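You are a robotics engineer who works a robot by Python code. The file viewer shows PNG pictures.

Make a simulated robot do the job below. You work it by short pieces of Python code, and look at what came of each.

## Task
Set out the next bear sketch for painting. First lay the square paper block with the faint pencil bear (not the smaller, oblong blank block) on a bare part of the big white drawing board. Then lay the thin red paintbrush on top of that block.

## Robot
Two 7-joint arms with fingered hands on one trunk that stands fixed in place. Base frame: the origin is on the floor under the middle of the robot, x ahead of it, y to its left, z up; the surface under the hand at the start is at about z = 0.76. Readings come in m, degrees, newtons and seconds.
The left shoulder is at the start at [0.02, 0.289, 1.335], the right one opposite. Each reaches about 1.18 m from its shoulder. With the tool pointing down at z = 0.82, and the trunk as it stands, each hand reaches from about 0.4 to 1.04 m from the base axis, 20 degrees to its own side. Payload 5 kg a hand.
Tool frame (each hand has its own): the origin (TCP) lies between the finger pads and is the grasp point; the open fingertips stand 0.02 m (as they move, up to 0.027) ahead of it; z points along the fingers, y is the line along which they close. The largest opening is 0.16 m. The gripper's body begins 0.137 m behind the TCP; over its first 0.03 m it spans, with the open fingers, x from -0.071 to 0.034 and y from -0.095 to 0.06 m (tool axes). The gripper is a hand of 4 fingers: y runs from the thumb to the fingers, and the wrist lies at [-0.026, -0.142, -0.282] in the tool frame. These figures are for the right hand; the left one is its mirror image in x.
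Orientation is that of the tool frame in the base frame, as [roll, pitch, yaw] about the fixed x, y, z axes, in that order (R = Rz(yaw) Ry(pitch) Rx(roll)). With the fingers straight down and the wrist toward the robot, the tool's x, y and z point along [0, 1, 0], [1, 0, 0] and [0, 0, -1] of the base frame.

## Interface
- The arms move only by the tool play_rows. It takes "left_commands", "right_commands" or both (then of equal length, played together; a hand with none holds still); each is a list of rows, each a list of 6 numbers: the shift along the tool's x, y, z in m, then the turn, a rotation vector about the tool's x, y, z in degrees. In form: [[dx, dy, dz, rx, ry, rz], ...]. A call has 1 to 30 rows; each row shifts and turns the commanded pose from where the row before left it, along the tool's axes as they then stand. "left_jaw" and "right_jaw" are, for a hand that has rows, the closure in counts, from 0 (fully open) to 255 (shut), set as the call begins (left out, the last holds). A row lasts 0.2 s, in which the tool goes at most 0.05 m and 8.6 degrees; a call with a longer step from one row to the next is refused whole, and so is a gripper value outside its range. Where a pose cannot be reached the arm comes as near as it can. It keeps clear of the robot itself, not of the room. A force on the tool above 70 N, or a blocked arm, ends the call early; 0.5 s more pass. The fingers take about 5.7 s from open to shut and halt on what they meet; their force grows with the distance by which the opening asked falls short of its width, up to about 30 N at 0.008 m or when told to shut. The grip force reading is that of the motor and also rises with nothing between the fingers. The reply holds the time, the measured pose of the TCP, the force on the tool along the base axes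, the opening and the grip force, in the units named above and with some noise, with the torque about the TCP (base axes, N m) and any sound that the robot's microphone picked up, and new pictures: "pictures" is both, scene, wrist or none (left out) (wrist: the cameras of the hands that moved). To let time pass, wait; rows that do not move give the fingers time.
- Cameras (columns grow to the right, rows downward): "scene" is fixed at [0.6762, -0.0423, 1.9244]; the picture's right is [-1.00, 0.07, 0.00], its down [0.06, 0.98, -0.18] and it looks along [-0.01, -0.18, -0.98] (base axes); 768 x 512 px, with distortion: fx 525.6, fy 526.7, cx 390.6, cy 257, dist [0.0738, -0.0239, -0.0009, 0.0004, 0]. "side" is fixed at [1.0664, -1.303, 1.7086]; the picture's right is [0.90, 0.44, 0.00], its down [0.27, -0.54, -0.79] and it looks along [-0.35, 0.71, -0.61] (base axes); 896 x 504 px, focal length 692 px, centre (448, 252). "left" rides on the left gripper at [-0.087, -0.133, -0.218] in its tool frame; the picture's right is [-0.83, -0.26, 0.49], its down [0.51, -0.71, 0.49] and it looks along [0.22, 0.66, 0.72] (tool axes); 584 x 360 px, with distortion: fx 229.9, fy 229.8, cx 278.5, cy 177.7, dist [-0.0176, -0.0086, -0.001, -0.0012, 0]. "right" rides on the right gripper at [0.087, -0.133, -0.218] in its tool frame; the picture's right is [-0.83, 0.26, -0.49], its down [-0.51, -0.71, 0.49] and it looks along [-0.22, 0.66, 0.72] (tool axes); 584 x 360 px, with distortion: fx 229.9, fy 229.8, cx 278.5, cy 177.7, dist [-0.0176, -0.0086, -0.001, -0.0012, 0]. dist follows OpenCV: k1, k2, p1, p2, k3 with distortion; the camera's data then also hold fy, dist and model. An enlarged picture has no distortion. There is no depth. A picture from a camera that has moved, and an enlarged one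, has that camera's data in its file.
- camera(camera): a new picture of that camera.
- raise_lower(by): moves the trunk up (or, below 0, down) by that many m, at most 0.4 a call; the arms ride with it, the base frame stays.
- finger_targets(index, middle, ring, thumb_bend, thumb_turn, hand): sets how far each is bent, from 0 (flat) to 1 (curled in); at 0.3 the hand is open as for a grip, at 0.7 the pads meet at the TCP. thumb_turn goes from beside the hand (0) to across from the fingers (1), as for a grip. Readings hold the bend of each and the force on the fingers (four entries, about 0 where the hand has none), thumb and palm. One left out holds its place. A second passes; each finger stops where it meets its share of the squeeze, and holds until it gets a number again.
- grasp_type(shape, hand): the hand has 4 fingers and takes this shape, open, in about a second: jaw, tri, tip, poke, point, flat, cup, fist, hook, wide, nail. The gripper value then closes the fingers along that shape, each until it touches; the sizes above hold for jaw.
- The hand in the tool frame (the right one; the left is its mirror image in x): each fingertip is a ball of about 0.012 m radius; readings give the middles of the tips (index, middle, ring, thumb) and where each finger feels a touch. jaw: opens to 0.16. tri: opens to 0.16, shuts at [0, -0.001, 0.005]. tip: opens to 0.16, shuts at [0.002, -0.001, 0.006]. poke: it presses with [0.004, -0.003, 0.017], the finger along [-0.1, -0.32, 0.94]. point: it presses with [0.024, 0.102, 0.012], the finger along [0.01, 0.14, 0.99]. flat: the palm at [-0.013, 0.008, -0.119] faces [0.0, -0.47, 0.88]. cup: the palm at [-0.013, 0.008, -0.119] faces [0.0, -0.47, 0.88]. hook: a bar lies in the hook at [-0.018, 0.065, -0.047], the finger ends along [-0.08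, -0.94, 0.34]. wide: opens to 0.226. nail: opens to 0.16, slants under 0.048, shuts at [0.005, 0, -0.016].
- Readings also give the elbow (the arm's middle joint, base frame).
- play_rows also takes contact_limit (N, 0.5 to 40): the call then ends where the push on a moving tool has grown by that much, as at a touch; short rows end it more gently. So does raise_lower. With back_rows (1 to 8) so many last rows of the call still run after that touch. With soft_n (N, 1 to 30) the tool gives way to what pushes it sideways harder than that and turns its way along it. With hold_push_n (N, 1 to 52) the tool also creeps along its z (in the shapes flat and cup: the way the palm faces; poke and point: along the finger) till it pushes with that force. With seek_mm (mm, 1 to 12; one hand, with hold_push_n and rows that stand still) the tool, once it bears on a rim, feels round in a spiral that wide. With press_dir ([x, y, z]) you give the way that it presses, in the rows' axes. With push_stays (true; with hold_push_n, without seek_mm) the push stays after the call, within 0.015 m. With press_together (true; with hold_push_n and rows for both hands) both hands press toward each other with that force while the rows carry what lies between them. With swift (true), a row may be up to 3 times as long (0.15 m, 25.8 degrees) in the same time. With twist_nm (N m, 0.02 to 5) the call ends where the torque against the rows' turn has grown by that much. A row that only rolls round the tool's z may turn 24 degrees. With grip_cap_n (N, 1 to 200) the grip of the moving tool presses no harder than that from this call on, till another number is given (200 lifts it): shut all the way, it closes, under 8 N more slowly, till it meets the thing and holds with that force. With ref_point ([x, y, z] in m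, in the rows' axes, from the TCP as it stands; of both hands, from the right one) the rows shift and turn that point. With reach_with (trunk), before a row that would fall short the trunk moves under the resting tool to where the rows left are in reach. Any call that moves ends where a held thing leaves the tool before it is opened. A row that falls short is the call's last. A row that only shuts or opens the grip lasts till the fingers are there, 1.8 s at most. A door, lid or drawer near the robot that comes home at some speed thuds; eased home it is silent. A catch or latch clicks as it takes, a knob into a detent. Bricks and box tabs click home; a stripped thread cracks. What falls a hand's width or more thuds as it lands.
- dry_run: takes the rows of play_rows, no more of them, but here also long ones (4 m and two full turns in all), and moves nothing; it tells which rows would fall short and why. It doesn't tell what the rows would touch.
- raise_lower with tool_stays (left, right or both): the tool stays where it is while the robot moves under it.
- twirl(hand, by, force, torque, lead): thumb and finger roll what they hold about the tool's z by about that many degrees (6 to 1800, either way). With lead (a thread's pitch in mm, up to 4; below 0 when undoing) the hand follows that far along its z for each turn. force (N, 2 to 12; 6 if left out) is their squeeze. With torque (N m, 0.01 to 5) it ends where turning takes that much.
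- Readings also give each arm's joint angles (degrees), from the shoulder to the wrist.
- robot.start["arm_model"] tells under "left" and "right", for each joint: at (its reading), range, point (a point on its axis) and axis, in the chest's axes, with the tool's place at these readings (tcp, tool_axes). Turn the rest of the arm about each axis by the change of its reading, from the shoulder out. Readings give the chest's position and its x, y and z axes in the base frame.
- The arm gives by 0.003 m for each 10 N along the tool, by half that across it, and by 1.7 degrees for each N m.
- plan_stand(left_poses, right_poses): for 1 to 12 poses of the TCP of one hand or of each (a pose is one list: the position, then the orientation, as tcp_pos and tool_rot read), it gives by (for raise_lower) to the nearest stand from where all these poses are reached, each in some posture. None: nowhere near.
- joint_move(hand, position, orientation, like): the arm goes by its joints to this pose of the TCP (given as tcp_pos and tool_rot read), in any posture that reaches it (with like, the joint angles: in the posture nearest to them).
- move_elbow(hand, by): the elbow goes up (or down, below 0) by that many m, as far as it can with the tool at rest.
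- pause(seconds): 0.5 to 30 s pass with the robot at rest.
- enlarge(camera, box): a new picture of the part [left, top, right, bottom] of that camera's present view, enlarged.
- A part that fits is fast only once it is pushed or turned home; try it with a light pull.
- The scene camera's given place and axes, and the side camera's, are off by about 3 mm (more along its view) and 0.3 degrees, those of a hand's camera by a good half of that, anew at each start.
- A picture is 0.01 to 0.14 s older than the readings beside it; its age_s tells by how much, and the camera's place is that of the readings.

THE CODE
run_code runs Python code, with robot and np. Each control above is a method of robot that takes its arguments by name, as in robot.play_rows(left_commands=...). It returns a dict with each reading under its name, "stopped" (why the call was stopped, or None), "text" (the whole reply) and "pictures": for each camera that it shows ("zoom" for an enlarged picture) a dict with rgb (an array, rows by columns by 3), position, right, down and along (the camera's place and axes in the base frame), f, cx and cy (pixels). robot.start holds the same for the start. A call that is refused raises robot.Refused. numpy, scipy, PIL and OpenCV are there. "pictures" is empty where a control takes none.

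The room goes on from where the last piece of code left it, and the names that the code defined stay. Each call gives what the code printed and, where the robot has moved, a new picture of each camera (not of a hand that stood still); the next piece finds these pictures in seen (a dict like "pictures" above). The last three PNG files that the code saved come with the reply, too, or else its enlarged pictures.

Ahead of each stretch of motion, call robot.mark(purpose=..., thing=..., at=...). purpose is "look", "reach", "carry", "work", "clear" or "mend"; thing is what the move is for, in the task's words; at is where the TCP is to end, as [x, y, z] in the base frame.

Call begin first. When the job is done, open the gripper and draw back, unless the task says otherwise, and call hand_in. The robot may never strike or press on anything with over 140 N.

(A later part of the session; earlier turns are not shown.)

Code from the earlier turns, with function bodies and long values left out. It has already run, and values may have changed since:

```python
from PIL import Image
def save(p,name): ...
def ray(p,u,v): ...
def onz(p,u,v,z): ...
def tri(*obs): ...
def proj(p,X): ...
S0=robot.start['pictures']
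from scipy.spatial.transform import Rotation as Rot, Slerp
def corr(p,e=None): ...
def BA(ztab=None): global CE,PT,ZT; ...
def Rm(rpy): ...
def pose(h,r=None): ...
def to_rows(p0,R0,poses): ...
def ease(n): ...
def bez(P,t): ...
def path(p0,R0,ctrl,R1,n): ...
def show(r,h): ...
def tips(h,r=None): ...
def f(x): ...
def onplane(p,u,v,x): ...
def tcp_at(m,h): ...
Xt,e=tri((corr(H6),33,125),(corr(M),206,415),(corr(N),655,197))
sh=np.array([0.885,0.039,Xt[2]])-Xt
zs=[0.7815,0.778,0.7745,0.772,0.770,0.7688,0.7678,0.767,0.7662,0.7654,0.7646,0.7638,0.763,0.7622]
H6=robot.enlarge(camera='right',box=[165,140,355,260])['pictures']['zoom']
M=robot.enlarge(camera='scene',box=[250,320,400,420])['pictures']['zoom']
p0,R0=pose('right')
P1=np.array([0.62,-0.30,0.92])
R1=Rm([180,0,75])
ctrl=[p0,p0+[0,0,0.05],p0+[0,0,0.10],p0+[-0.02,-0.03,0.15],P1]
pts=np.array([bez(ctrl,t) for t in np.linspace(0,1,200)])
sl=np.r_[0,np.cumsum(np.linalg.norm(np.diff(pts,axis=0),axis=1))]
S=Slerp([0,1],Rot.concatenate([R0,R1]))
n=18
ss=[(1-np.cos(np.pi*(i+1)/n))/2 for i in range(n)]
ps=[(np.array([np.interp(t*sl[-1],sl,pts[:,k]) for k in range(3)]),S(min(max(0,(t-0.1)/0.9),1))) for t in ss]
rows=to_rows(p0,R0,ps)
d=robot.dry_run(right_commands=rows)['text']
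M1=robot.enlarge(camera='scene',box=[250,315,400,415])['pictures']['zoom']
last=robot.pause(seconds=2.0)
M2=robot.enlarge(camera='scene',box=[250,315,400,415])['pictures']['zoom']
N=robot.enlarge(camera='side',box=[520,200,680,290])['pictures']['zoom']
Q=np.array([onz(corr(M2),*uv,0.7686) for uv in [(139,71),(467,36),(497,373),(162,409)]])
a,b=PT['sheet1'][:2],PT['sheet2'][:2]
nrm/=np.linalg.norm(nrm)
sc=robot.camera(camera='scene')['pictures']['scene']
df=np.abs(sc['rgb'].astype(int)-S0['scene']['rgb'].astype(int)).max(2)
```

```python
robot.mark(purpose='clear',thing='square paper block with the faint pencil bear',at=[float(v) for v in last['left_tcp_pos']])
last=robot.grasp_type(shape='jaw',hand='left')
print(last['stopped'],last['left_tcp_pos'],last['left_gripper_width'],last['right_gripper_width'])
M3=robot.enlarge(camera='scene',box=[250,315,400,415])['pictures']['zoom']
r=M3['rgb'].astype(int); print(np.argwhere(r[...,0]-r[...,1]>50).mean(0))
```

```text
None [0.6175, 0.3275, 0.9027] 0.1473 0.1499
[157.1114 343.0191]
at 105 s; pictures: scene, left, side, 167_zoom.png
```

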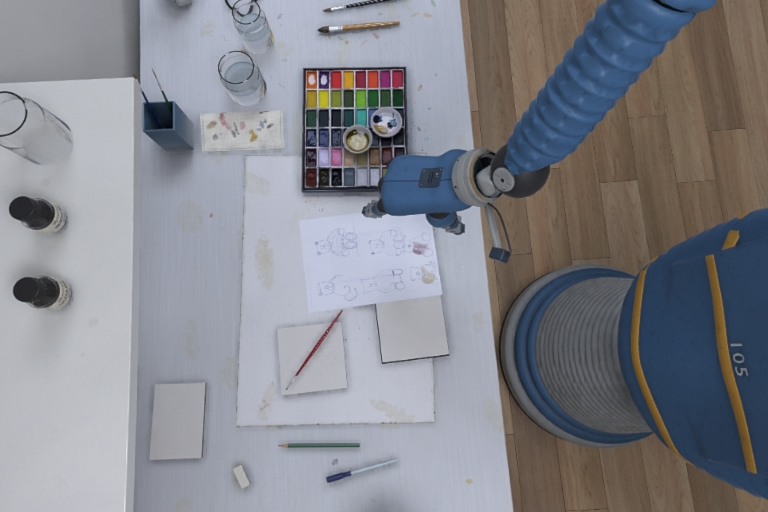

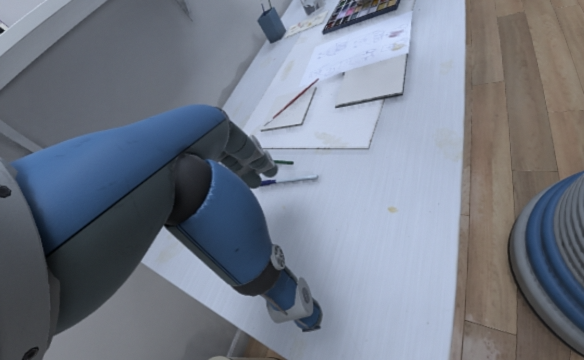

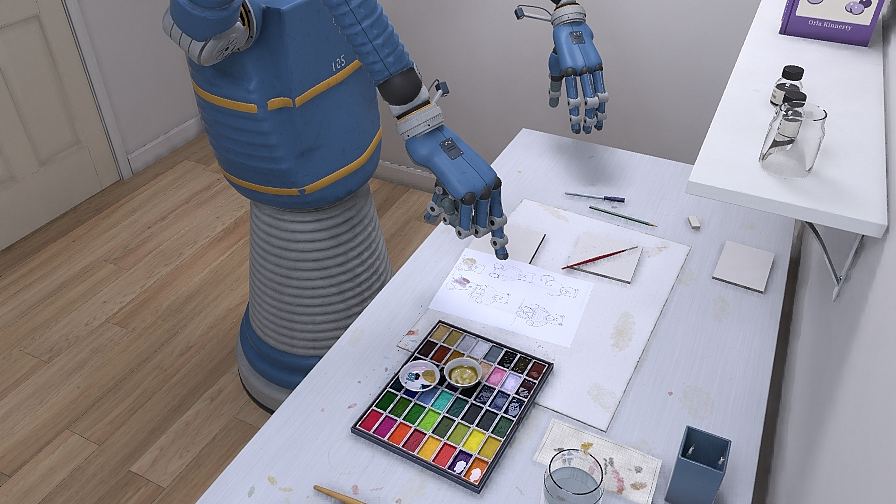

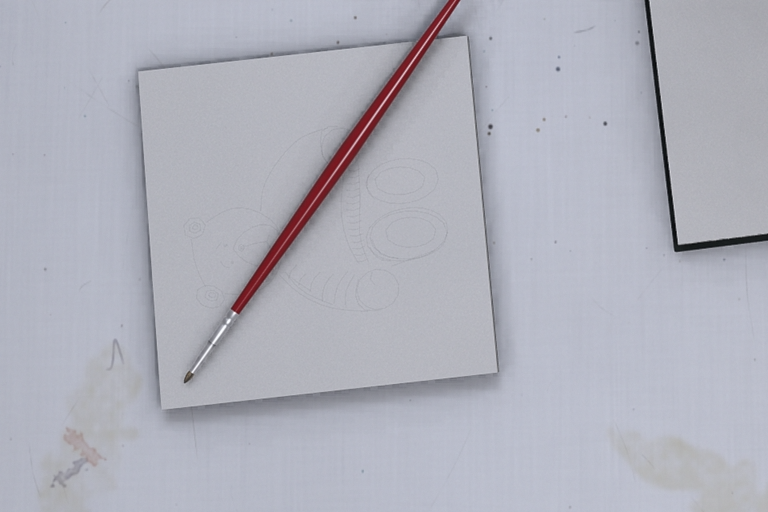

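Request:
hand_in()

```text
Handed in.
```

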